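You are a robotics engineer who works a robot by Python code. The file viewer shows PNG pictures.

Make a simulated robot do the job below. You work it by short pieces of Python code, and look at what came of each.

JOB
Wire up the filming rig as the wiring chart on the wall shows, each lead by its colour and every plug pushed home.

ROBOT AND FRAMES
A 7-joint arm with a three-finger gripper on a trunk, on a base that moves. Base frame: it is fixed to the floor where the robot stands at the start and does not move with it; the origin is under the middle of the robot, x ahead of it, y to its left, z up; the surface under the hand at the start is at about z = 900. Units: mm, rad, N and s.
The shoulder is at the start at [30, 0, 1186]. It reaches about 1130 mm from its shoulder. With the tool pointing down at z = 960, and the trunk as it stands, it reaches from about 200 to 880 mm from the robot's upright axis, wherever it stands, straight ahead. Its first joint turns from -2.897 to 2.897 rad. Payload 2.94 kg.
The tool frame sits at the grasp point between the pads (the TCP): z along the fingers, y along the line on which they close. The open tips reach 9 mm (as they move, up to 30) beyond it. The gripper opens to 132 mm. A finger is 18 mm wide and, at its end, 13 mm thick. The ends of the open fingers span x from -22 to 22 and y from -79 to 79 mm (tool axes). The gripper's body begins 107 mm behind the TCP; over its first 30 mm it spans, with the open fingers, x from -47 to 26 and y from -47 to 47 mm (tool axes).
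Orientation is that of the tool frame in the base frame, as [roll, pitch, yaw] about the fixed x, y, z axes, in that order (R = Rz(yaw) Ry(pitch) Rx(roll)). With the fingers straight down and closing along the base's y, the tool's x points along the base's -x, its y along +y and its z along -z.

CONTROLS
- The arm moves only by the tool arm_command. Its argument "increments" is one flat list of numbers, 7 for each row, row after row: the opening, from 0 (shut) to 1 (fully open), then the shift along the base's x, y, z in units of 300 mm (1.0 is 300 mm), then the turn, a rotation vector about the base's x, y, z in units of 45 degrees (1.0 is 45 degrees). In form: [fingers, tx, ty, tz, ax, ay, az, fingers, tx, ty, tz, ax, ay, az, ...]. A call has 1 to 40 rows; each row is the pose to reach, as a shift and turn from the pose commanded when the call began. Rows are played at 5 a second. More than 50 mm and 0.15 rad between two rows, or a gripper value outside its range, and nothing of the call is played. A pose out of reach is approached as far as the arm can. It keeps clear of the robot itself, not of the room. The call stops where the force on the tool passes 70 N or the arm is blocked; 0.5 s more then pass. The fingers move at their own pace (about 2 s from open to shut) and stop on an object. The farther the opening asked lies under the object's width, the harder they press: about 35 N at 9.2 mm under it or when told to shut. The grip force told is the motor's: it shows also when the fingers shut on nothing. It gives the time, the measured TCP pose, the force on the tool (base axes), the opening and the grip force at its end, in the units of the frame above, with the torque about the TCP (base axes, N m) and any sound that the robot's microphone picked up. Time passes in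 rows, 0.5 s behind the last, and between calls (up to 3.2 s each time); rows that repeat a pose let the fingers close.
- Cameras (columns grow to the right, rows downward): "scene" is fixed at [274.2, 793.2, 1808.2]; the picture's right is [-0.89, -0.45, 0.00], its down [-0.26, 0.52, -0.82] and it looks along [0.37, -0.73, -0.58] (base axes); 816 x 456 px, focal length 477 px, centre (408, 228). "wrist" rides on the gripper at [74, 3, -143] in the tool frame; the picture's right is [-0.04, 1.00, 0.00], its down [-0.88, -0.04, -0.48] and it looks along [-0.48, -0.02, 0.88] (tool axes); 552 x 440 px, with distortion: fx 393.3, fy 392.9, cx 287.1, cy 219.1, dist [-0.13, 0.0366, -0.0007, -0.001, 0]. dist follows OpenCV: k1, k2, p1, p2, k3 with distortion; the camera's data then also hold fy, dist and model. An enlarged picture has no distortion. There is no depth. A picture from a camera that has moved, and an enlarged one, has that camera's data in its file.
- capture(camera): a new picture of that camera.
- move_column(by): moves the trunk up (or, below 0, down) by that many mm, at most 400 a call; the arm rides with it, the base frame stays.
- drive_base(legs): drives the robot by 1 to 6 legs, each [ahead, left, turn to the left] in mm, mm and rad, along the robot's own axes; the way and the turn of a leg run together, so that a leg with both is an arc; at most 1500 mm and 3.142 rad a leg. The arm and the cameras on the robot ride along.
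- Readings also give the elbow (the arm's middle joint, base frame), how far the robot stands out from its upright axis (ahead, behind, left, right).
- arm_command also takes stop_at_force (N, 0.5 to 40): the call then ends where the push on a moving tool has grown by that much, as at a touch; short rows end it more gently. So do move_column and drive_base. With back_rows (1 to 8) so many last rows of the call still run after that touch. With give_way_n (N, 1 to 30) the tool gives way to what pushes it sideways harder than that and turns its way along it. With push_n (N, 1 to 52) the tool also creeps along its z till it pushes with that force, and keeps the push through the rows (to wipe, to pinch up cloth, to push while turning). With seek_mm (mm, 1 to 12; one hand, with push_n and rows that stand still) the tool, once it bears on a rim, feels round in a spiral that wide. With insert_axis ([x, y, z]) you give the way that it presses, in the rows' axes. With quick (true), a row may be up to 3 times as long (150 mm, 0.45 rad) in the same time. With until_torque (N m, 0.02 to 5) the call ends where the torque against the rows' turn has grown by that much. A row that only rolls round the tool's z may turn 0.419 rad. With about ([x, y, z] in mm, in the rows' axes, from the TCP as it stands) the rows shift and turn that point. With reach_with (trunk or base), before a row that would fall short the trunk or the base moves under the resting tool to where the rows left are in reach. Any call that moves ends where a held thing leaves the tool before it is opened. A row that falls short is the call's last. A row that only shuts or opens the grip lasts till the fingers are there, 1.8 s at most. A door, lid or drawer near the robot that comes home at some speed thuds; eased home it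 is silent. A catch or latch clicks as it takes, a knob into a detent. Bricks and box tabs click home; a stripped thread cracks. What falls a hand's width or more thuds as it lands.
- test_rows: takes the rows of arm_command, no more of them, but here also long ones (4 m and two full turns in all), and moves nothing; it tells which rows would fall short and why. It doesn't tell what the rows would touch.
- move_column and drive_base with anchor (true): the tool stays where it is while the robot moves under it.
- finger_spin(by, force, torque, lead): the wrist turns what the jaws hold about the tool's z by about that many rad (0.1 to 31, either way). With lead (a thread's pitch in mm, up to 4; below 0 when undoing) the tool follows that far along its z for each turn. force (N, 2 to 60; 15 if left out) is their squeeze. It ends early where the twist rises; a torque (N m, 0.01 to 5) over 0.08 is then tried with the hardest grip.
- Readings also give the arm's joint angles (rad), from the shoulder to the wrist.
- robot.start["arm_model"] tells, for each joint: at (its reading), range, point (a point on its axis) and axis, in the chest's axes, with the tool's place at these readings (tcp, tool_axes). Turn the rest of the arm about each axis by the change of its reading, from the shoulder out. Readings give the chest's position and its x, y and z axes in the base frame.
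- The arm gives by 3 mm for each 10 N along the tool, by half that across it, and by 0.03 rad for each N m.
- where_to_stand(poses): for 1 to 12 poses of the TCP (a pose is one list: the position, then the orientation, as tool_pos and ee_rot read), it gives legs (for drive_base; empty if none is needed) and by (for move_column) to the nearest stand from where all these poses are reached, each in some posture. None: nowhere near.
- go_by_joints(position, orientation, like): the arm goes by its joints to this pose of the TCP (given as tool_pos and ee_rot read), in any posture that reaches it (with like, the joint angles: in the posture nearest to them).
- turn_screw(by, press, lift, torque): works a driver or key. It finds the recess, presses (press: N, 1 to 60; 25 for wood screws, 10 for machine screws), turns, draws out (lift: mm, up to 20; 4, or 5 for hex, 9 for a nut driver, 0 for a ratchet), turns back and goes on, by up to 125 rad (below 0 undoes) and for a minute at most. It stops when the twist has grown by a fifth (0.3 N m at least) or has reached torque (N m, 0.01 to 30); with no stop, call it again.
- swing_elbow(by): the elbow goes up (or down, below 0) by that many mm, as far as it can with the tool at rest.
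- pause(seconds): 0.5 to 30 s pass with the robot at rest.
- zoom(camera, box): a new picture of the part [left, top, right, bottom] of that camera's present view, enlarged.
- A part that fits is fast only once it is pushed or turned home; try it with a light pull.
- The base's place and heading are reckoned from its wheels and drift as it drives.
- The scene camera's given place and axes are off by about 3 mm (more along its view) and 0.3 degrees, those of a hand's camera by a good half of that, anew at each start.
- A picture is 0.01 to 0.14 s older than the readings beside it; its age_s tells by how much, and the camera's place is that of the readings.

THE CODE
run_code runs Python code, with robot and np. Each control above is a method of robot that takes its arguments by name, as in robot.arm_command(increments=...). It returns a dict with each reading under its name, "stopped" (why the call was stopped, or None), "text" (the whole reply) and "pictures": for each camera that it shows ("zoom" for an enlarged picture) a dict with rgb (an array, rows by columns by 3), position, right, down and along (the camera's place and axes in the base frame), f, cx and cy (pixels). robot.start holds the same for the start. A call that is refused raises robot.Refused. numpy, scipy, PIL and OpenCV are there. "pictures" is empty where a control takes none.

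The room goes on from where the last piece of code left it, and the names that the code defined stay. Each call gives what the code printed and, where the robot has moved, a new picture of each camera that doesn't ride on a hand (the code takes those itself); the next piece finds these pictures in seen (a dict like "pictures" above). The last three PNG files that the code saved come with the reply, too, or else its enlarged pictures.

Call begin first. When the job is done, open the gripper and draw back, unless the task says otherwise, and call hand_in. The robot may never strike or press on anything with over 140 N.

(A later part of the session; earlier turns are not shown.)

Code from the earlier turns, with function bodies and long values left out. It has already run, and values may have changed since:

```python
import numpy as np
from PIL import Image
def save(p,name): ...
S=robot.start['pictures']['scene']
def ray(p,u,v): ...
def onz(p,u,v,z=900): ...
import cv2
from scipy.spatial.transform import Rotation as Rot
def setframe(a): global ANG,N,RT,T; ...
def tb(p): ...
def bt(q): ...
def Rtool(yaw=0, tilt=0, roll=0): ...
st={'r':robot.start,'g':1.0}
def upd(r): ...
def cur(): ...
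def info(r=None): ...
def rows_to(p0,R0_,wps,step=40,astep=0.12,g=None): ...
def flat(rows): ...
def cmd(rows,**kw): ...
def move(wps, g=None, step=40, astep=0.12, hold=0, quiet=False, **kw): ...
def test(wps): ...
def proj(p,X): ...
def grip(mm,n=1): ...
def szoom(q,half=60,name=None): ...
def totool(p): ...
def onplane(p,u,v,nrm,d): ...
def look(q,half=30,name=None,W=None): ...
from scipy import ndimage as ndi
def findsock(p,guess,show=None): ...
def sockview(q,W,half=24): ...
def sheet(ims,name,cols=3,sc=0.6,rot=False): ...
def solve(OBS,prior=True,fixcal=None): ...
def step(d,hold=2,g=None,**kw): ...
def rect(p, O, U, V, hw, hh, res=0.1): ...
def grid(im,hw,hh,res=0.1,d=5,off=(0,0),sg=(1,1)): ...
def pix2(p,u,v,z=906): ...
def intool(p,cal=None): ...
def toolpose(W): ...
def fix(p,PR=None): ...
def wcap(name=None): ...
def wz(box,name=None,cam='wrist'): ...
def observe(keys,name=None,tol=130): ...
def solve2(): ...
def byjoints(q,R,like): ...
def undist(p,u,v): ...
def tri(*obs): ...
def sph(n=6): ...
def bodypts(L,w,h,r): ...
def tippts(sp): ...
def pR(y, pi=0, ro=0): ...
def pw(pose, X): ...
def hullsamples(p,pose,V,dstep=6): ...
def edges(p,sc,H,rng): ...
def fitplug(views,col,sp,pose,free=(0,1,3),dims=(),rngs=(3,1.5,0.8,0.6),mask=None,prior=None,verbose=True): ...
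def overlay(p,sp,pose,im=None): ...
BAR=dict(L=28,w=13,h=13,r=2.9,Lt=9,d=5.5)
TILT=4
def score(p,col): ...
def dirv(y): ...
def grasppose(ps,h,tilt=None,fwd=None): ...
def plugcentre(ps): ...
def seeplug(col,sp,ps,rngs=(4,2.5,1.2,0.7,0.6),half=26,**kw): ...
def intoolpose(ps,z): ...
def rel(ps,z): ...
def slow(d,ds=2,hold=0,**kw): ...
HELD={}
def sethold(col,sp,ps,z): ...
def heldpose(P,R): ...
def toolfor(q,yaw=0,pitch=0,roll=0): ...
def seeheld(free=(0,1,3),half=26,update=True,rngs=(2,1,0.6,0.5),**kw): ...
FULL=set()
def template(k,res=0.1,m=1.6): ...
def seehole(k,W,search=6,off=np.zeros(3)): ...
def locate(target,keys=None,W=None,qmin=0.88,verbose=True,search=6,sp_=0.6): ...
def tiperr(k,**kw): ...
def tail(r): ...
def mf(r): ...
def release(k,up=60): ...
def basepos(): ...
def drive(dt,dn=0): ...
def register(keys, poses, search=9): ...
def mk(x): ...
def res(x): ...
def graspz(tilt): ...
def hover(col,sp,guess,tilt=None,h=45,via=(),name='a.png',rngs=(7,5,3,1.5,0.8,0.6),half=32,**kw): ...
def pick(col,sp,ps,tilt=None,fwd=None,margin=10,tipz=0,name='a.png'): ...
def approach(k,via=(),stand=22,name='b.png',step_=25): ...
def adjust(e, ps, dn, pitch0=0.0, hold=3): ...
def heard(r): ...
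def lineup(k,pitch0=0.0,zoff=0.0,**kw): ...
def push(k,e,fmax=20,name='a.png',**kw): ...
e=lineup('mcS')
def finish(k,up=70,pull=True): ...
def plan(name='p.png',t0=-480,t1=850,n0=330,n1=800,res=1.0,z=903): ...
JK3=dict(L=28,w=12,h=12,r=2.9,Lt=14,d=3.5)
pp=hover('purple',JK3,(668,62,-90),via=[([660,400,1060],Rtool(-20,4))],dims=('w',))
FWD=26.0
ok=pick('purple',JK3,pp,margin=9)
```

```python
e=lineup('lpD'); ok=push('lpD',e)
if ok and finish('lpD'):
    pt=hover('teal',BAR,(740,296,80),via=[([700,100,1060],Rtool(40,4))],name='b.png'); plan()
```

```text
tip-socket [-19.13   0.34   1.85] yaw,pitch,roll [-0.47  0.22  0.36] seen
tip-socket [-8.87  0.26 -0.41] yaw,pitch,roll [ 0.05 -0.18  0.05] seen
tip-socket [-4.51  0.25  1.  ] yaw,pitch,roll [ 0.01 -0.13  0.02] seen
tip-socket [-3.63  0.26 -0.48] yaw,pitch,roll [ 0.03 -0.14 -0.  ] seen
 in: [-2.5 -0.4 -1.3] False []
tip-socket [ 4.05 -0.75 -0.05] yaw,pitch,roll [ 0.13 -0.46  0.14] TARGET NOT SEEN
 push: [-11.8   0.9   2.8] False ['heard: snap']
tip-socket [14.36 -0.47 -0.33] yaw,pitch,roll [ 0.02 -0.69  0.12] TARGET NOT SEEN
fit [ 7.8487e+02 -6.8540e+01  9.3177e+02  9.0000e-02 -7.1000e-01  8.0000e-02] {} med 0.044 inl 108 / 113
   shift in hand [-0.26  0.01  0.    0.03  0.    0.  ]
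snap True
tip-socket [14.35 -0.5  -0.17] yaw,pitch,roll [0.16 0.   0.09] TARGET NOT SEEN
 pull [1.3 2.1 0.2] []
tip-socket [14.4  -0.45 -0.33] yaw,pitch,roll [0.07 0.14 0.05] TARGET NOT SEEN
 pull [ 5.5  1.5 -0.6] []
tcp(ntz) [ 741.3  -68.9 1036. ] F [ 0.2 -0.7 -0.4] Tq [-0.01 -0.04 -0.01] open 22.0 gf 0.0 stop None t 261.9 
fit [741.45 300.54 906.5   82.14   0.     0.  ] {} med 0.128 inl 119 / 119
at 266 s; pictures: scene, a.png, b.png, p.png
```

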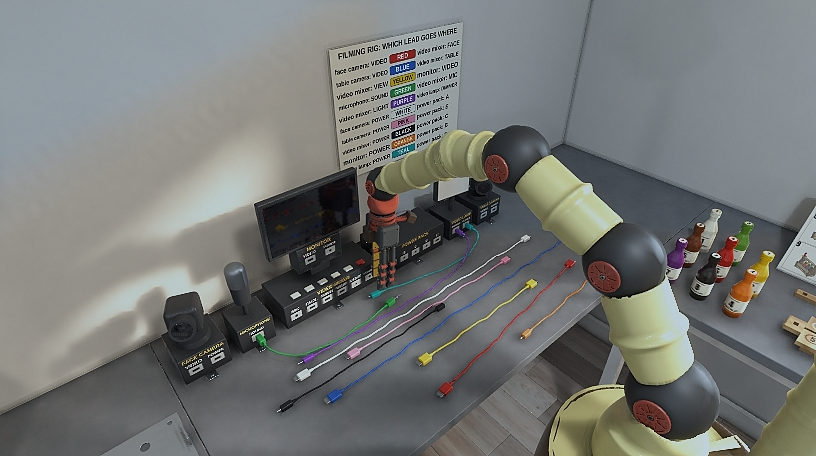

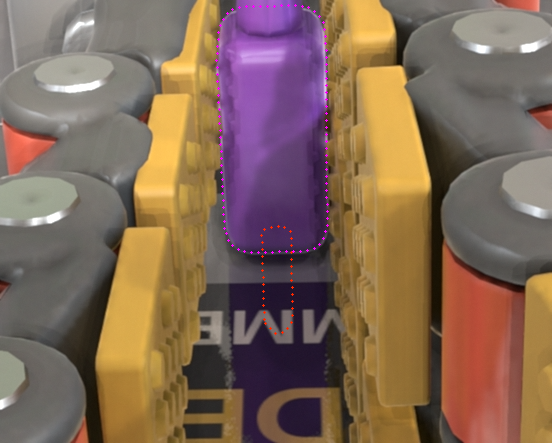

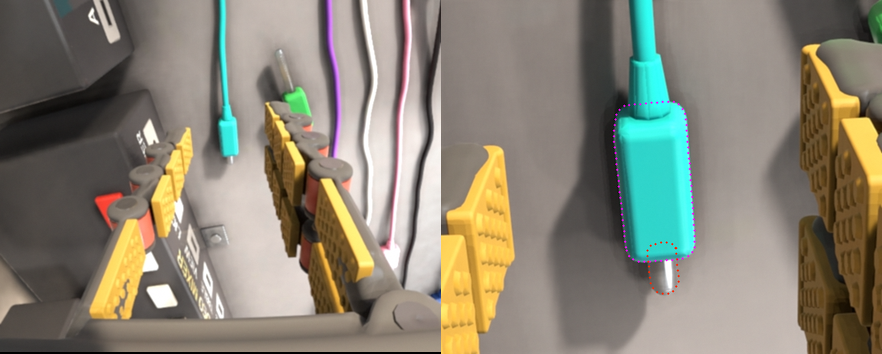

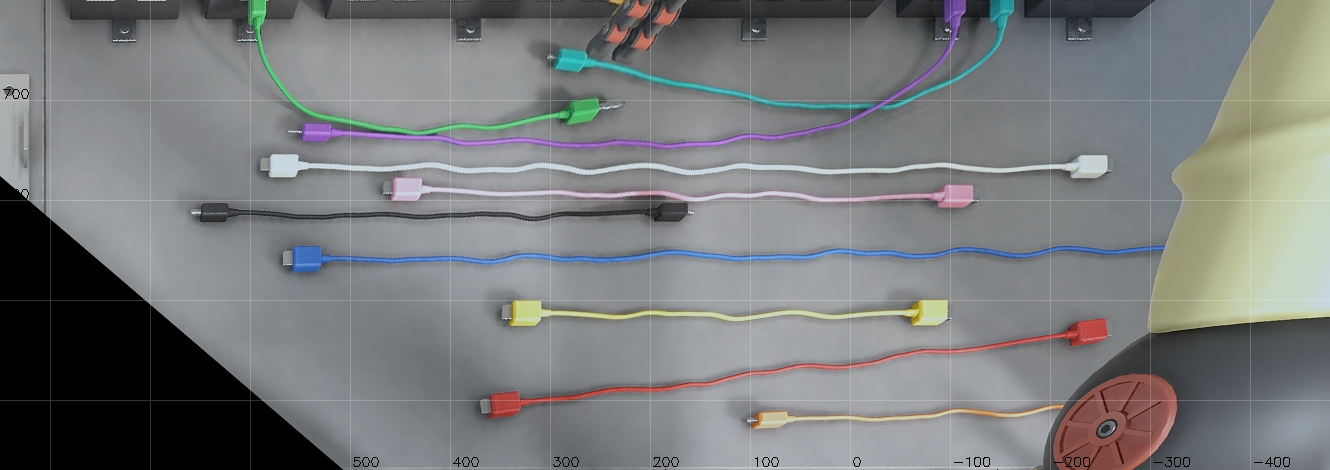

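```python
ok=pick('teal',BAR,pt,margin=9)
if ok:
    step([0,0,50],hold=0)
    move([([735,220,1010],Rtool(55,4)),([730,130,1010],Rtool(15,4))],step=20)
    approach('ppD',via=[([725,70,985],Rtool(0,4))]); plan()
```

```text
rel [ 23.3   -0.24 -43.02  -0.67]
 rel [ 27.11   0.22 -43.77  -0.66]
 rel [ 25.4   -0.06 -43.75  -0.58]
tcp(ntz) [739.2 274.4 931.4] F [-0.9  0.1  0.1] Tq [0.01 0.   0.  ] open 22.0 gf 0.1 stop stopped in row 5: the force on the tool changed by as much as was asked; the commanded pose now lies on the row's line, as far along as the tool got t 270.9 
 rel [ 26.7    0.7  -24.21  -0.82]
tcp(ntz) [738.2 274.1 930. ] F [ 0.5 -0.4 -0.8] Tq [0.01 0.01 0.01] open 12.5 gf 34.9 stop None t 272.0 
fit [7.4202e+02 3.0019e+02 9.0647e+02 8.1650e+01 1.0000e-02 8.0000e-02] {} med 0.101 inl 90 / 116
   shift in hand [ 0.71 -0.79  0.    0.21  0.    0.  ]
 rel [ 26.02  -0.08 -24.21  -0.61]
tcp(ntz) [ 728.   130.2 1010.3] F [-0.2  0.1  0.4] Tq [-0.03 -0.02  0.  ] open 12.5 gf 34.9 stop None t 275.5 
   err [ 2.  -0.2 -0.3] [-0.05 -0.18  0.23]
tcp(ntz) [729.6  58.8 955.7] F [ 0.   0.7 -0.1] Tq [ 0.02 -0.    0.01] open 12.5 gf 34.7 stop None t 277.1 
   err [-0.6 -2.2  0.4] [ 0.21  0.03 -0.1 ]
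fit [ 7.5613e+02  5.7900e+01  9.3152e+02 -1.5000e-01 -4.0000e-02 -2.2000e-01] {} med 0.089 inl 96 / 119
   shift in hand [-0.01  0.    0.   -0.25  0.    0.  ]
   holes [('ppE', 0.39), ('ppD', 0.98), ('ppC', 0.38), ('ppB', 0.98), ('ppA', 0.99)]
   corr [ 1.58 -0.02 -0.47] [ 0.01 -0.01 -0.13] chi 10.5
tip-socket [-19.28   0.96  -0.86] yaw,pitch,roll [-0.28 -0.04 -0.21] seen
at 277 s; pictures: scene, a.png, b.png, p.png
```

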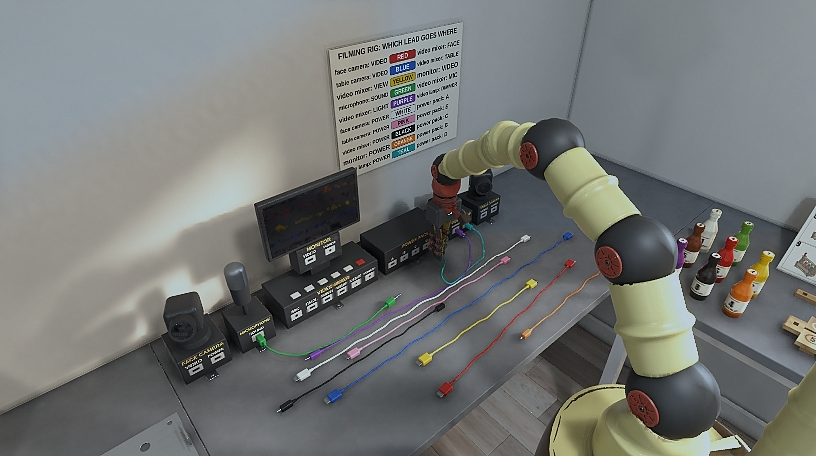

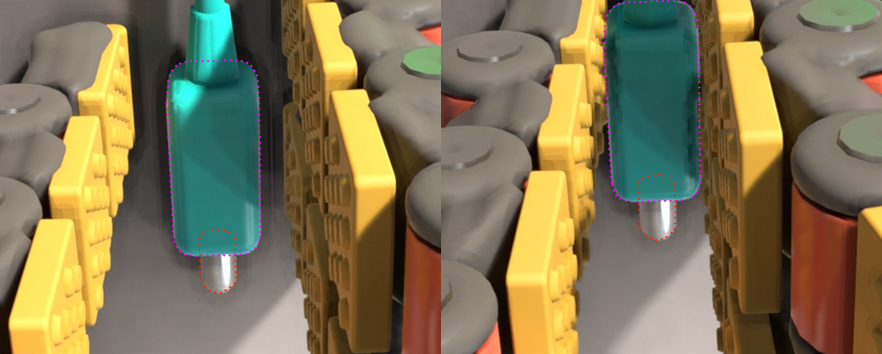

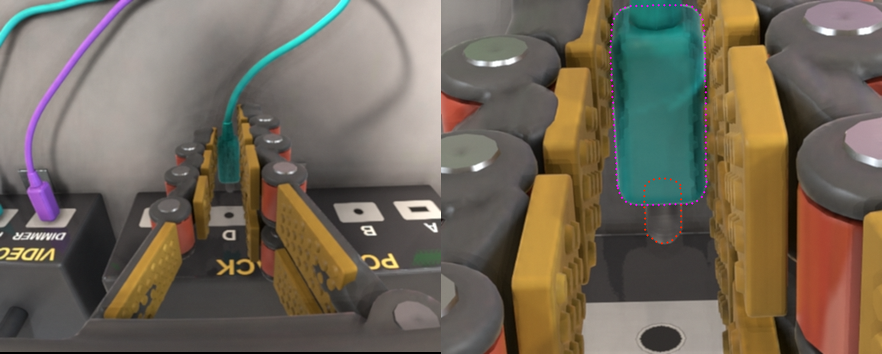

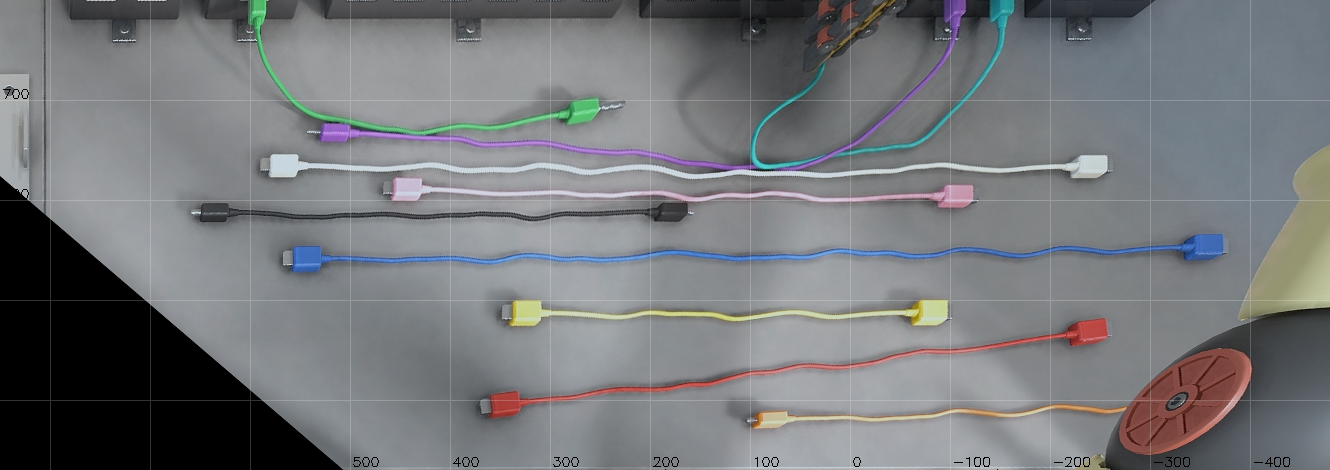

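```python
e=lineup('ppD'); ok=push('ppD',e)
if ok and finish('ppD'):
    pp=hover('purple',JK3,(668,532,88),via=[([690,300,1060],Rtool(45,4))],name='b.png'); plan()
```

```text
tip-socket [-19.28   0.96  -0.86] yaw,pitch,roll [-0.28 -0.04 -0.21] seen
tip-socket [-9.19  0.12  0.97] yaw,pitch,roll [-0.21 -0.08 -0.09] seen
tip-socket [-5.19 -0.3   0.25] yaw,pitch,roll [-0.26  0.01 -0.17] seen
 in: [ 1.7  0.5 -0.8] True []
tip-socket [ 3.48 -0.84  0.63] yaw,pitch,roll [-0.09 -0.45 -0.03] TARGET NOT SEEN
 push: [-8.9  0.6  4.2] False ['heard: snap']
tip-socket [ 8.76 -0.64  0.09] yaw,pitch,roll [-0.1  -0.84  0.22] TARGET NOT SEEN
fit [ 7.8501e+02  5.6190e+01  9.3180e+02 -3.9000e-01 -8.6000e-01  2.0000e-01] {} med 0.102 inl 90 / 119
   shift in hand [-0.15 -0.11  0.   -0.32  0.    0.  ]
snap True
tip-socket [ 8.86 -0.57  0.25] yaw,pitch,roll [-0.11 -0.41 -0.02] TARGET NOT SEEN
 pull [ 0.3 -0.2  0.5] []
tip-socket [ 9.1  -0.28 -0.36] yaw,pitch,roll [-0.15 -0.12  0.05] TARGET NOT SEEN
 pull [ 5.8  0.5 -1.6] []
tcp(ntz) [ 742.2   54.1 1034.1] F [ 0.2  0.5 -0.5] Tq [0.01 0.   0.01] open 22.8 gf 0.1 stop None t 291.8 
fit [668.83 534.14 906.    87.78   0.     0.  ] {} med 0.081 inl 111 / 115
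at 296 s; pictures: scene, a.png, b.png, p.png
```

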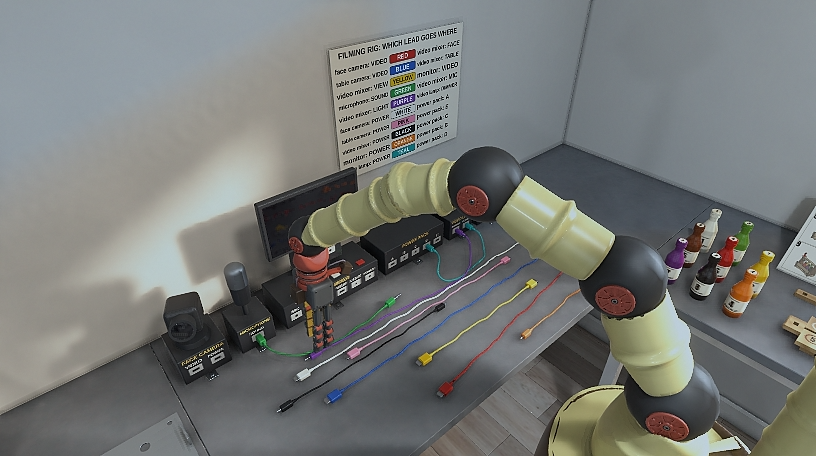

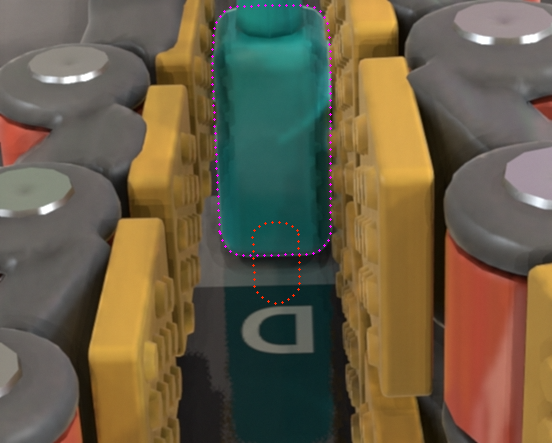

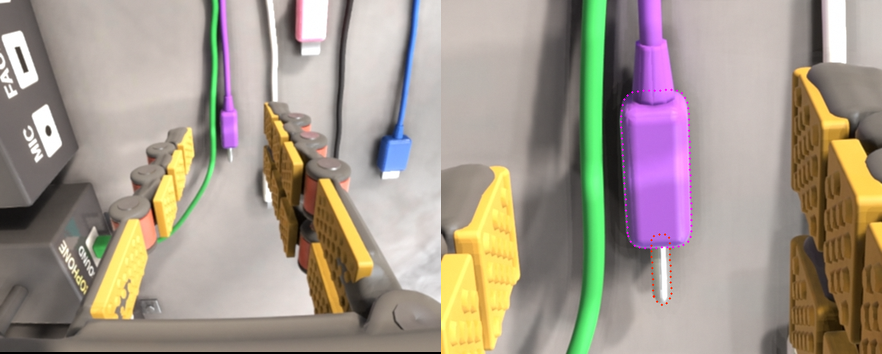

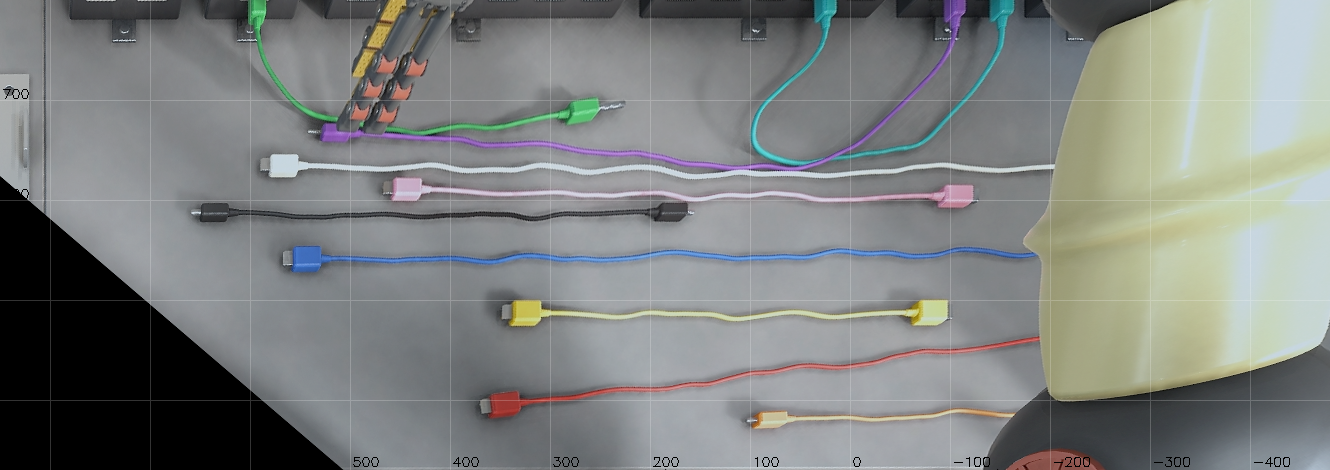

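```python
def slidepick(col,sp,ps,ahead,opening,tilt=None,fwd=None,name='a.png',tipz=1.5):
    tilt=TILT if tilt is None else tilt; fwd=FWD if fwd is None else fwd
    move([grasppose(ps,45,tilt,fwd-ahead)],g=opening/132,hold=4,quiet=True)
    move([grasppose(ps,25,tilt,fwd-ahead)],hold=3,quiet=True)
    W=wcap(); z=look(tb(z_ if False else W['P'])*[1,1,0]+[0,0,905],50,None,W); sheet([W,z],name,2,0.9)
slidepick('purple',JK3,pp,84,18)
szoom([670,570,920],70,'s.png');
```

```text
at 299 s; pictures: scene, a.png, s.png
```

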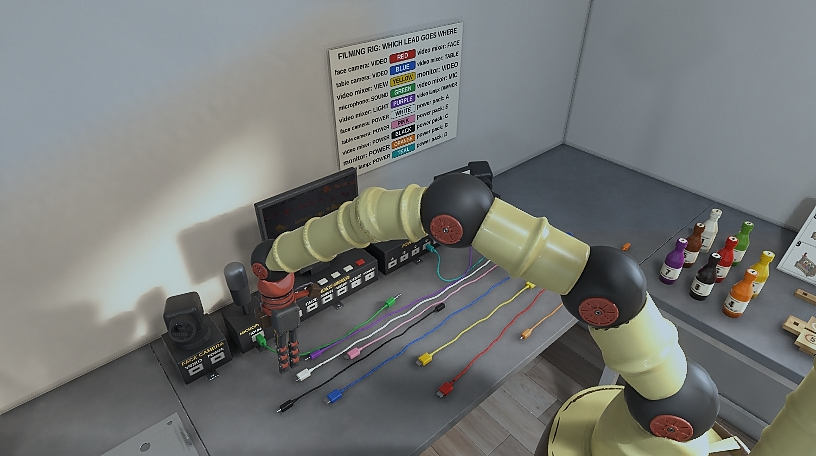

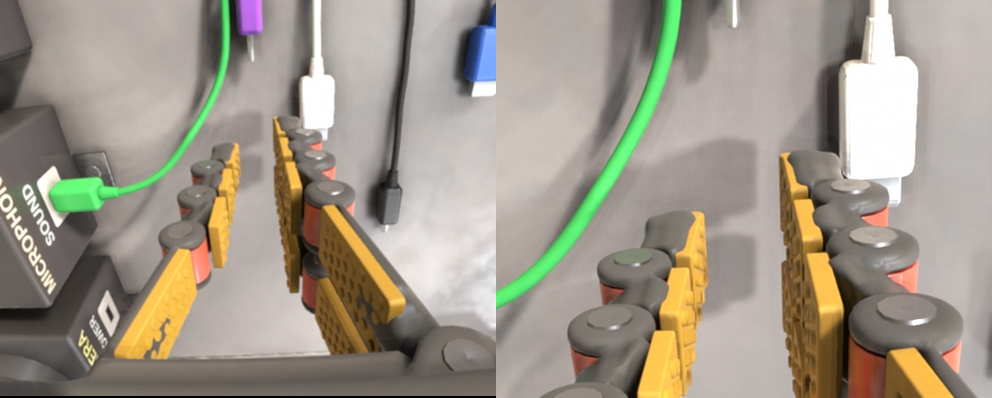

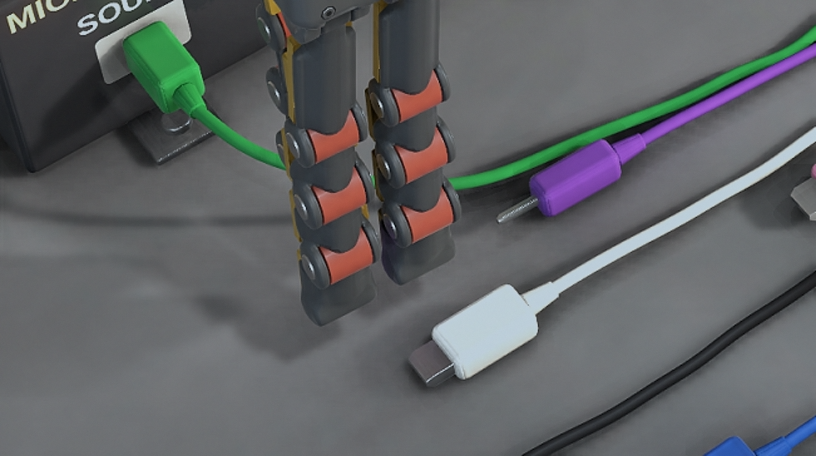

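```python
step([0,0,-19],hold=0,stop_at_force=2.5); r=slow([0,0,-10],ds=1.5,stop_at_force=2.5); info(); step([0,0,1.5],hold=1)
r=slow(-25*dirv(pp[3]),ds=4,stop_at_force=4,hold=2); info()
pp,z=seeplug('purple',JK3,pp,rngs=(2.5,1.5,.8,.6)); rr=rel(pp,z); print(rr.round(2)); i1=overlay(z,JK3,pp)
step(rr[1]*dirv(pp[3]+90),hold=2)
r=slow(-25*dirv(pp[3]),ds=4,stop_at_force=4,hold=2); info()
pp,z=seeplug('purple',JK3,pp,rngs=(2.5,1.5,.8,.6)); rr=rel(pp,z); print(rr.round(2)); i2=overlay(z,JK3,pp)
r=slow((rr[0]-FWD)*dirv(pp[3])+rr[1]*dirv(pp[3]+90),ds=3,stop_at_force=4,hold=2); info()
pp,z=seeplug('purple',JK3,pp,rngs=(2.5,1.5,.8,.6)); rr=rel(pp,z); print(rr.round(2)); i3=overlay(z,JK3,pp)
sheet([i1,i2,i3,wcap()],'a.png',4,0.7)
```

```text
tcp(ntz) [669.9 591.5 929.9] F [-0.3 -0.   0.1] Tq [-0.04  0.02 -0.02] open 17.6 gf 0.0 stop stopped in row 7: the force on the tool changed by as much as was asked; the commanded pose now lies on the row's line, as far along as the tool got t 301.8 
tcp(ntz) [668.6 567.5 931.4] F [-0.2  0.4  0.1] Tq [ 0.   -0.01  0.01] open 17.6 gf 0.0 stop None t 304.2 
fit [669.23 534.28 906.    86.95   0.     0.  ] {} med 0.044 inl 116 / 122
[-33.44  -2.03 -25.35  -0.99]
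tcp(ntz) [667.3 540.7 933.4] F [ 1.1 -0.9 -0.2] Tq [ 0.03 -0.02  0.04] open 17.6 gf 0.1 stop None t 306.9 
fit [668.1  534.18 906.    87.14   0.     0.  ] {} med 0.094 inl 82 / 117
[ -7.12  -0.52 -26.79  -0.8 ]
tcp(ntz) [668.1 507.7 932.4] F [-0.1  0.8  0. ] Tq [0.03 0.   0.  ] open 17.6 gf 0.0 stop None t 309.9 
fit [668.62 533.97 906.    86.47   0.     0.  ] {} med 0.103 inl 112 / 113
[ 26.11   0.04 -26.6   -1.43]
at 310 s; pictures: scene, a.png
```

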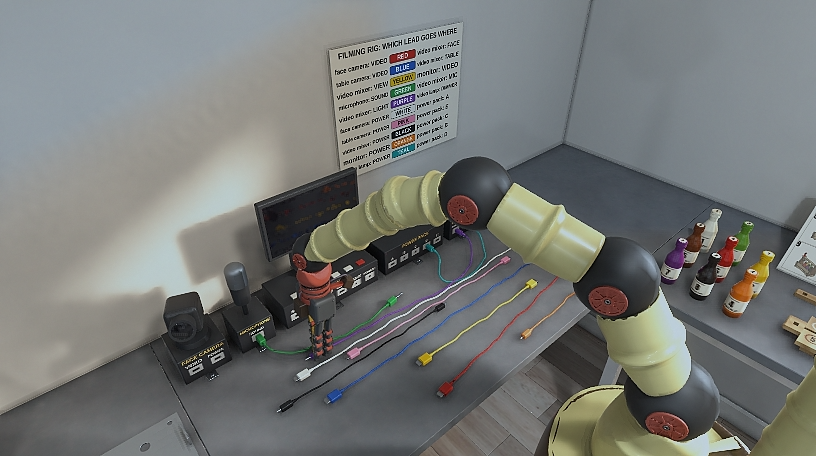

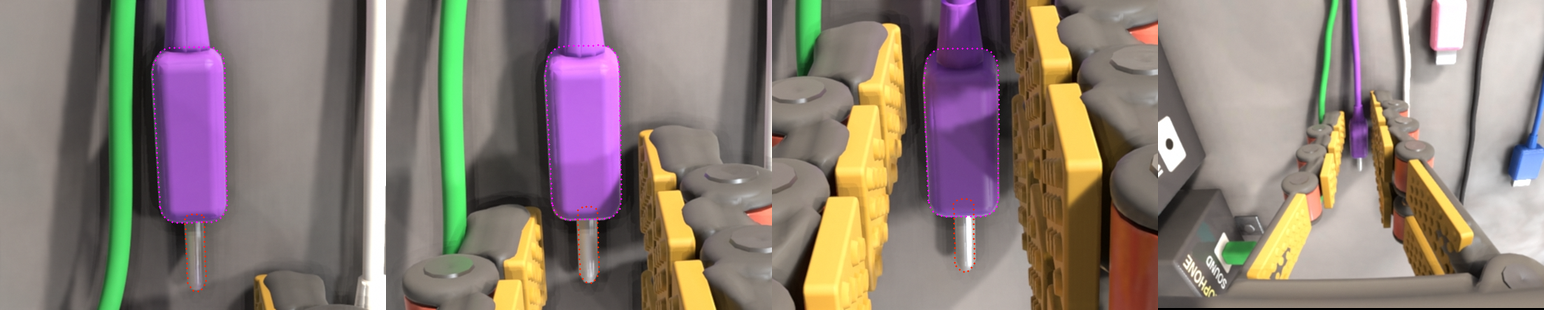

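```python
def closeon(col,sp,ps,tilt=None,fwd=None,name='a.png',touch=True):
    tilt=TILT if tilt is None else tilt; fwd=FWD if fwd is None else fwd
    if touch: slow([0,0,-6],ds=1.5,stop_at_force=2.5); info()
    ps,z=seeplug(col,sp,ps,rngs=(2,1,0.6),verbose=False); zt_=tb(z['P'])[2]; zr=900+sp['h']/2-graspz(tilt)
    if abs(zt_-graspz(tilt))>2 or not touch: zr=900+sp['h']/2-zt_; print(' not on the table by',round(zt_-graspz(tilt),1))
    ps[2]=zt_+zr; ps,_=fitplug([z],col,sp,ps,rngs=(1,.6),verbose=False); rr=rel(ps,z); print(' rel',rr.round(2)); i1=overlay(z,sp,ps)
    if abs(rr[0]-fwd)>1.6 or abs(rr[1])>3:
        Image.fromarray(i1).save(name); print('NOT CLOSED'); return False
    Pt,Rt=intoolpose(ps,z); HELD.update(col=col,sp=sp,Pt=Pt,Rt=Rt)
    grip(0,2)
    ps,z=seeheld(rngs=(2.5,1.2,0.6,0.5)); print(' rel',rel(ps,z).round(2))
    sheet([i1,overlay(z,sp,ps)],name,2,0.6); return True
if closeon('purple',JK3,pp):
    step([0,0,60],hold=0)
    move([([695,440,1030],Rtool(55,4)),([730,350,1030],Rtool(10,4))],step=20)
    approach('mxL',via=[([731,320,1000],Rtool(0,4))],stand=14); plan(t0=-300,n0=480)
```

```text
tcp(ntz) [668.6 508.1 929.8] F [ 0.1  0.3 -0.3] Tq [ 0.04 -0.    0.01] open 17.6 gf 0.0 stop stopped in row 4: the force on the tool changed by as much as was asked; the commanded pose now lies on the row's line, as far along as the tool got t 311.2 
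 rel [ 25.67  -0.16 -24.71  -1.53]
tcp(ntz) [668.4 507.5 931.9] F [-0.4  0.4  0.9] Tq [0.01 0.01 0.  ] open 12.1 gf 34.7 stop None t 312.3 
fit [ 6.6875e+02  5.3335e+02  9.0620e+02  8.6360e+01 -6.0000e-02  9.0000e-02] {} med 0.139 inl 89 / 113
   shift in hand [ 0.37  0.37  0.   -0.05  0.    0.  ]
 rel [ 26.02  -0.46 -24.74  -1.58]
tcp(ntz) [ 729.9  348.9 1029.6] F [0.  0.7 0.6] Tq [-0.06  0.03 -0.01] open 12.1 gf 34.5 stop None t 316.8 
   err [0.1 1.1 0.4] [ 0.01  0.13 -0.18]
tcp(ntz) [730.9 316.3 954.7] F [0.1 0.7 0.8] Tq [0.01 0.02 0.01] open 12.1 gf 34.4 stop None t 318.4 
   err [ 1.  -0.1  2.1] [0.14 0.14 0.64]
fit [ 7.5717e+02  3.1626e+02  9.3037e+02 -5.6000e-01  9.0000e-02 -9.0000e-02] {} med 0.083 inl 87 / 110
   shift in hand [-0.17  0.14  0.    0.06  0.    0.  ]
   holes [('ppA', 0.99), ('mxP', 0.38), ('mxL', 0.96), ('mxV', 0.28), ('mxT', 0.99), ('mxF', 0.99)]
   corr [ 0.05 -0.3   0.65] [ 0.1  -0.02  0.08] chi 4.6
tip-socket [-14.69  -0.44  -0.99] yaw,pitch,roll [-0.48  0.12  0.01] seen
at 318 s; pictures: scene, a.png, b.png, p.png
```

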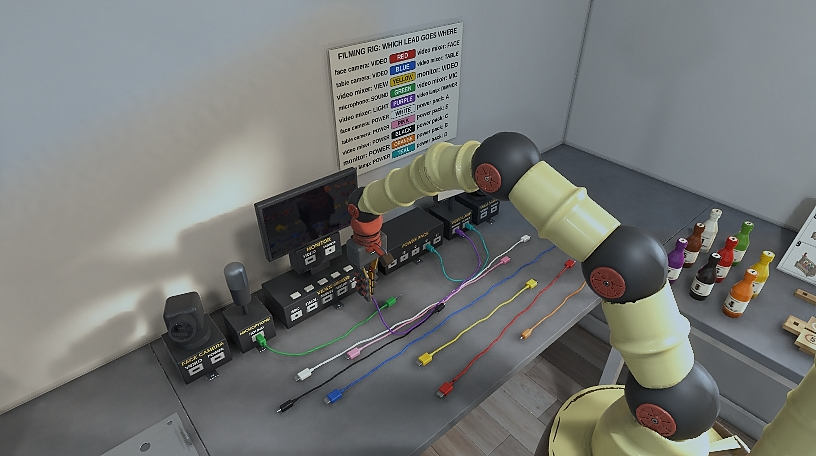

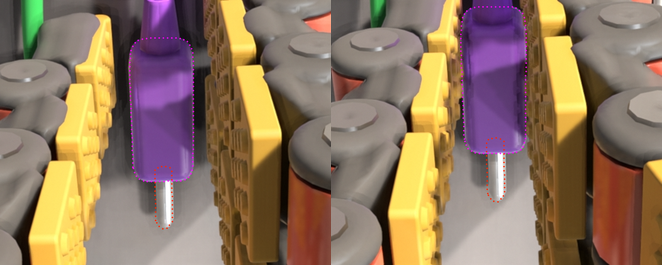

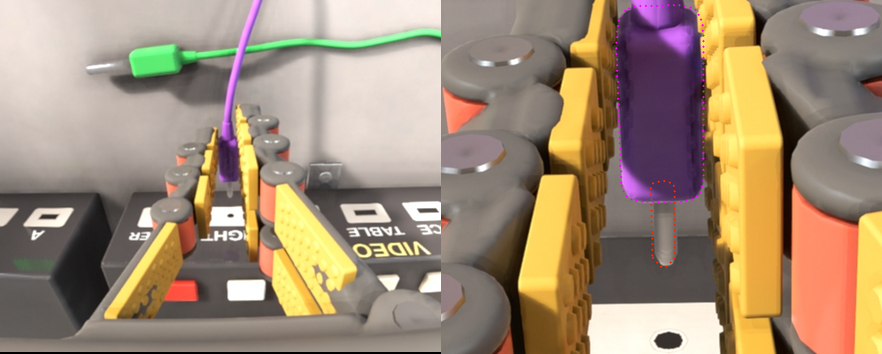

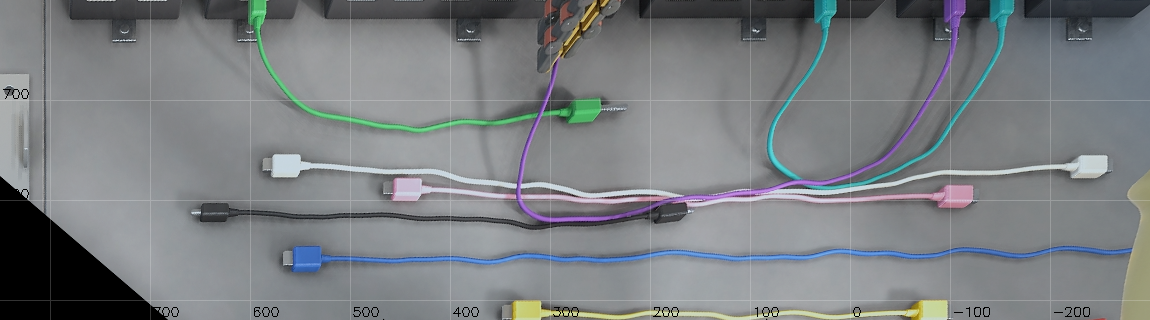

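```python
e=lineup('mxL'); ok=push('mxL',e)
if ok and finish('mxL'):
    move(([640,240,1060],Rtool(0,0)),g=1,hold=3); W=wcap('b.png'); plan()
```

```text
tip-socket [-14.68  -0.44  -0.99] yaw,pitch,roll [-0.48  0.12  0.01] seen
tip-socket [-8.54  0.23  1.4 ] yaw,pitch,roll [-0.45  0.12  0.03] seen
tip-socket [-4.75 -0.03  0.18] yaw,pitch,roll [-0.47  0.07  0.03] seen
 in: [-4.6 -0.5  1.3] False []
tip-socket [ 4.86 -0.32 -0.28] yaw,pitch,roll [-0.48  0.02 -0.  ] TARGET NOT SEEN
 push: [-13.8  -0.6   4.7] False ['heard: snap']
tip-socket [14.38 -0.18 -0.42] yaw,pitch,roll [-0.5  -0.41 -0.06] TARGET NOT SEEN
fit [ 7.8479e+02  3.1731e+02  9.3153e+02 -4.2000e-01 -4.4000e-01 -5.0000e-02] {} med 0.116 inl 83 / 112
   shift in hand [0.01 0.02 0.   0.13 0.   0.  ]
snap True
tip-socket [14.37 -0.18 -0.32] yaw,pitch,roll [-0.33  0.14  0.14] TARGET NOT SEEN
 pull [ 1.3  1.9 -0.4] []
tip-socket [14.34 -0.16 -0.27] yaw,pitch,roll [-0.33  0.23  0.15] TARGET NOT SEEN
 pull [ 4.4  2.3 -1.5] []
tcp(ntz) [ 742.8  315.5 1033.7] F [-0.6  0.3  0. ] Tq [ 0.   -0.01  0.02] open 21.5 gf 0.0 stop None t 334.2 
tcp(ntz) [ 638.5  239.3 1061.9] F [ 0.  -0.5 -0.7] Tq [ 0.01 -0.03  0.  ] open 114.4 gf 0.1 stop None t 336.0 
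   err [ 1.5  0.7 -1.9] [ 0.26 -0.12  0.19]
at 336 s; pictures: scene, a.png, b.png, p.png
```

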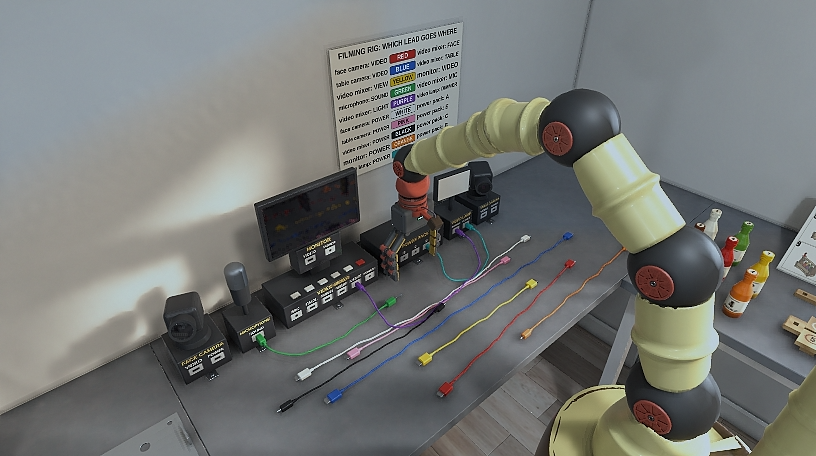

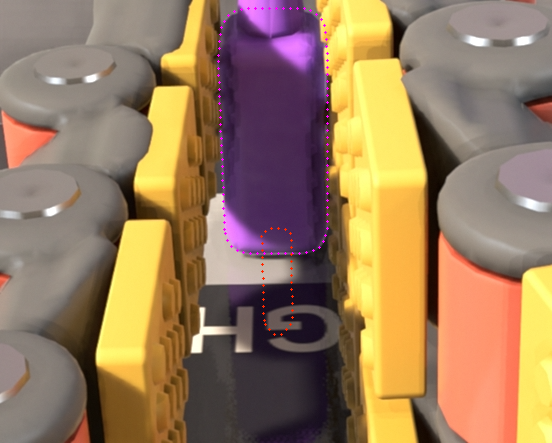

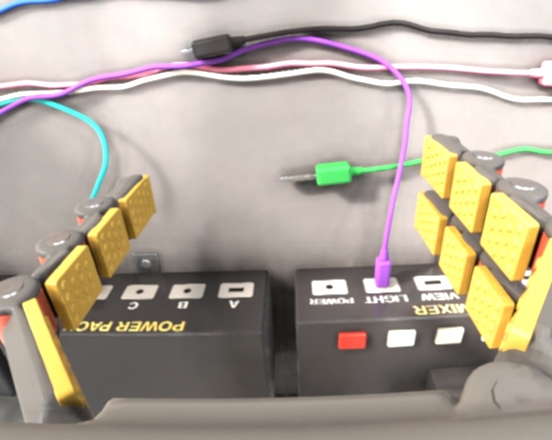

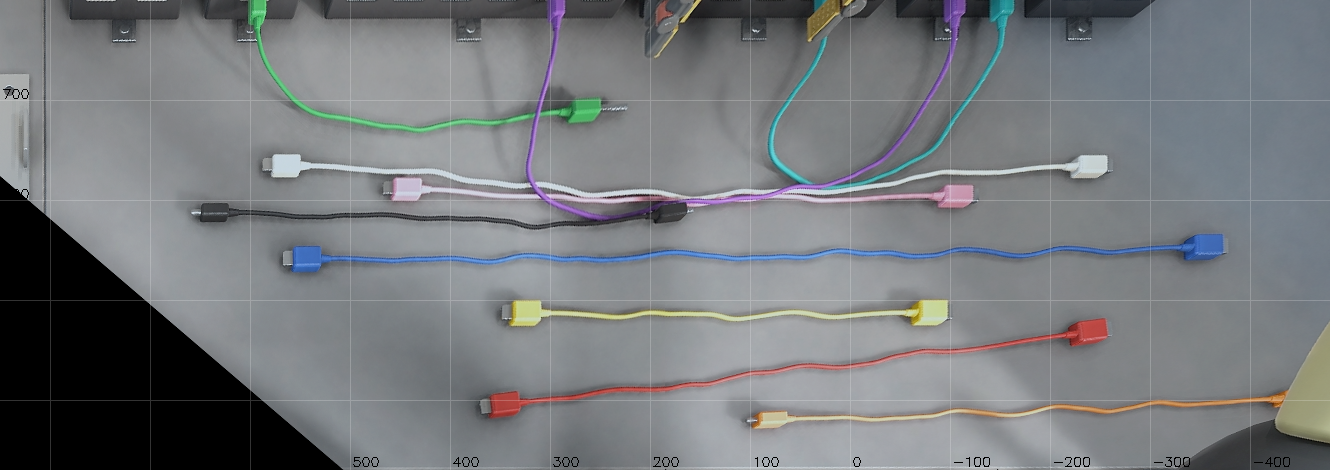

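```python
def cablepts(p,col,q,rad=25,z=902,th=0.42):
    im=rect(p,[q[0],q[1],z],[0,-1,0],[-1,0,0],rad,rad,0.25); sc=score(dict(rgb=im),col); m=sc>max(th,0.6*sc.max()) if col not in('white','black') else sc>sc.max()-0.25
    lab,n=ndi.label(m); sz_=ndi.sum(m,lab,range(1,n+1)); ys,xs=np.nonzero(lab==np.argmax(sz_)+1)
    P=np.c_[q[0]+rad-(ys+.5)*.25,q[1]+rad-(xs+.5)*.25]; c_=P.mean(0); u,s_,vt=np.linalg.svd(P-c_,full_matrices=False); d=vt[0]
    return c_+d*((np.array(q[:2])-c_)@d),np.degrees(np.arctan2(d[1],d[0])),im
move([([678,368,1040],Rtool(-45,0)),([678,368,985],Rtool(-90,0))],g=40/132,hold=3)
W=wcap(); z=look([678,368,902],40,None,W); q,a,im=cablepts(z,'green',[678,368],22); print(q,a)
sheet([W,z],'a.png',2,0.8)
```

```text
tcp(ntz) [680.3 369.6 983.2] F [-0.4 -0.2  0.6] Tq [ 0.01 -0.03  0.  ] open 40.5 gf 0.0 stop None t 339.8 
   err [-2.3 -1.6  1.8] [ 0.23 -0.21 -0.37]
[681.98041894 367.89813383] -91.46598333245623
at 340 s; pictures: scene, a.png
```

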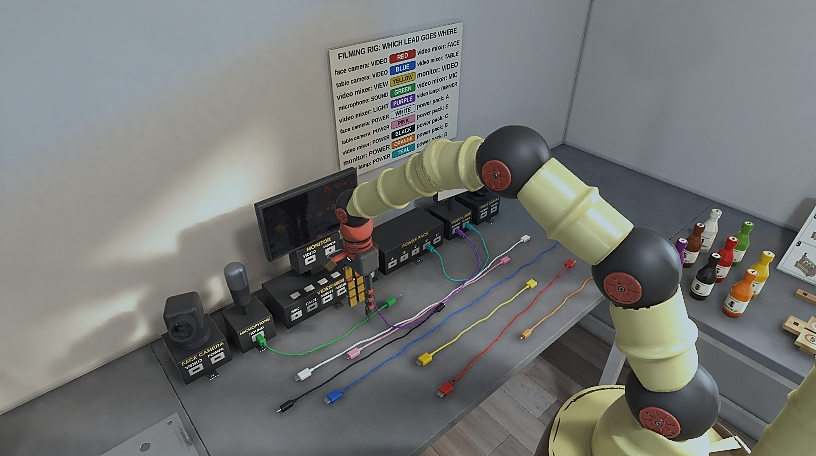

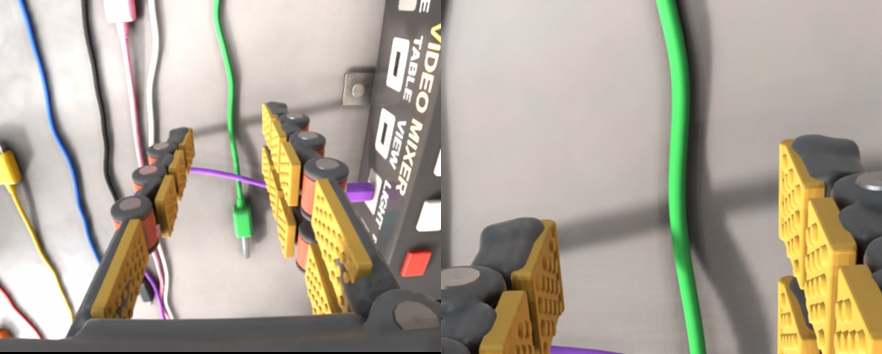

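```python
move(([682,366,950],Rtool(-89,0)),g=18/132,hold=3)
step([0,0,-15],hold=0,stop_at_force=2.5); slow([0,0,-10],ds=1.5,stop_at_force=2.5); info()
grip(0.3,3)
a=wcap()
step([0,0,4],hold=0)
r=slow([0,60,0],ds=6,stop_at_force=4); info(); b=szoom([690,350,910],90)
sheet([a,b],'a.png',2,0.8)
```

```text
tcp(ntz) [684.2 365.  951.2] F [-0.1  0.4  0.6] Tq [0.01 0.01 0.  ] open 18.2 gf 0.0 stop None t 340.8 
   err [-2.2  1.  -1.2] [-0.23  0.03  0.45]
tcp(ntz) [681.2 365.4 929.3] F [ 0.  -0.6  0.2] Tq [0.01 0.01 0.02] open 18.2 gf 0.1 stop stopped in row 7: the force on the tool changed by as much as was asked; the commanded pose now lies on the row's line, as far along as the tool got t 343.9 
tcp(ntz) [681.5 366.2 929.4] F [-0.6 -0.5 -0.1] Tq [ 0.01  0.02 -0.01] open 0.8 gf 34.6 stop None t 345.2 
tcp(ntz) [683.3 426.1 932. ] F [0.1 0.  0.3] Tq [-0.04  0.01 -0.01] open 0.8 gf 34.7 stop None t 349.3
at 350 s; pictures: scene, a.png
```

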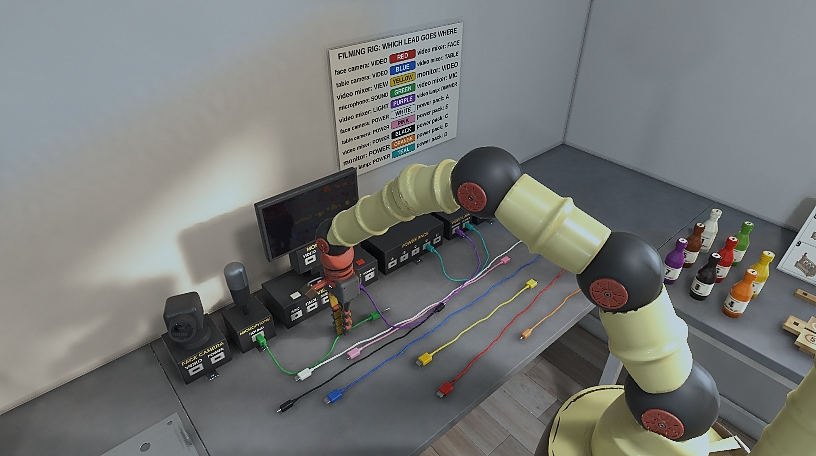

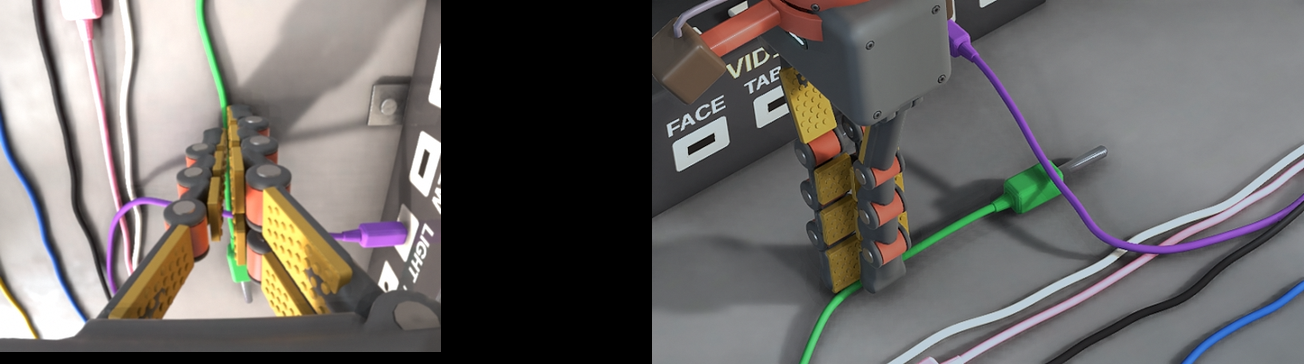

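```python
r=slow([18,52,6],ds=6,stop_at_force=4); info(); szoom([690,470,910],110,'a.png'); plan(t0=100,t1=800,n0=500,res=0.7)
```

```text
tcp(ntz) [701.  476.5 939.8] F [-0.8  0.1 -0.2] Tq [-0.01 -0.03  0.01] open 0.8 gf 33.9 stop None t 352.1
at 352 s; pictures: scene, a.png, p.png
```

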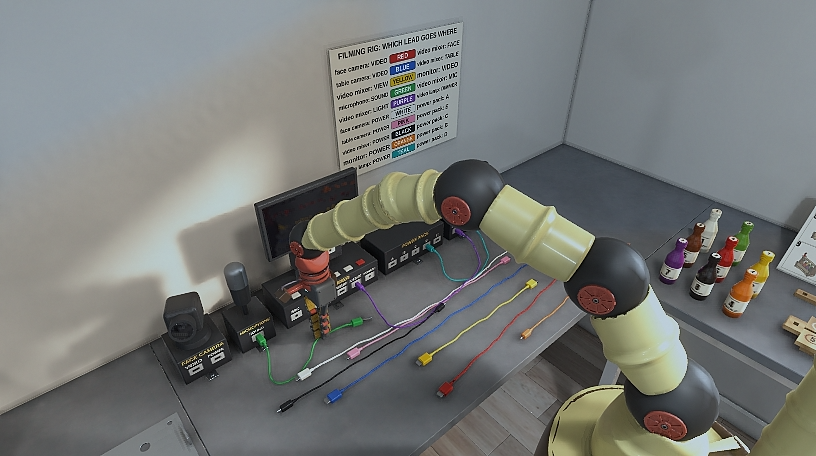

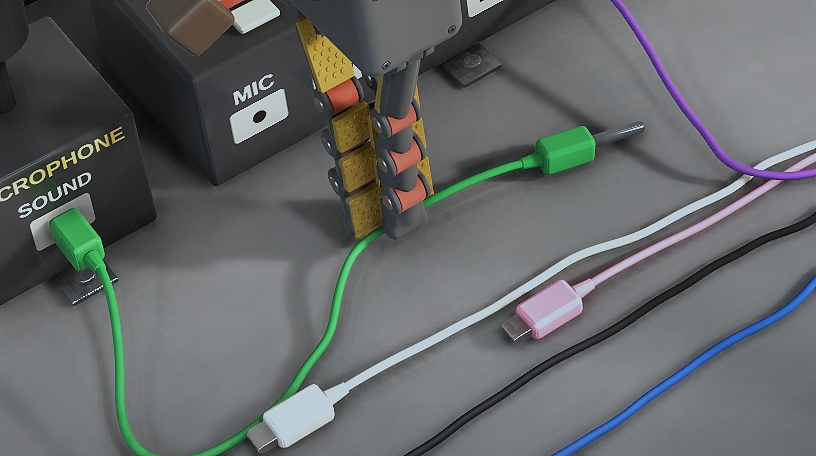

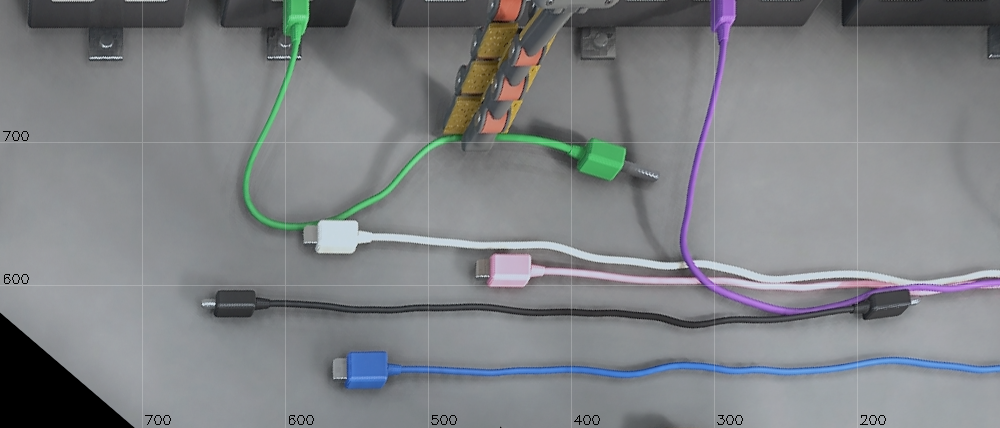

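```python
slow([4,-8,-8],ds=4); grip(16,2); step([0,0,70],hold=0)
USB=dict(L=28,w=17,h=12,r=2.9,Lt=9,tw=12,th=4.5)
move(([660,200,1060],Rtool(-90,4)),quiet=True)
pw_=hover('white',USB,(636,-247,-90),via=[([640,-100,1040],Rtool(-90,4))],dims=('w',))
zA=look(plugcentre(pw_),26)
move(([610,-225,975],Rtool(-20,25)),g=80/132,hold=3); zB=look(plugcentre(pw_),26)
ps,sp=fitplug([zA,zB],'white',USB,pw_,free=(0,1,2,3),dims=('w','h','r'),rngs=(3,1.5,0.8,0.6,0.6))
sheet([overlay(zA,sp,ps),overlay(zB,sp,ps)],'b.png',2,0.9)
```

```text
tcp(ntz) [703.7 468.6 930.5] F [-0.1 -0.6 -0.2] Tq [-0.02  0.01 -0.01] open 15.8 gf 0.1 stop None t 354.4 
fit [ 633.5  -242.48  906.    -90.02    0.      0.  ] {'w': np.float64(18.06)} med 0.05 inl 119 / 137
tcp(ntz) [ 607.7 -226.3  972.7] F [ 0.7 -0.5  0.6] Tq [ 0.02 -0.05  0.04] open 79.7 gf 0.1 stop None t 364.5 
   err [2.3 1.3 2.3] [ 0.15  0.17 -0.18]
fit [ 633.41 -242.73  904.92  -90.09    0.      0.  ] {'w': np.float64(18.2), 'h': np.float64(10.77), 'r': np.float64(2.93)} med 0.009 inl 223 / 268
at 365 s; pictures: scene, a.png, b.png
```

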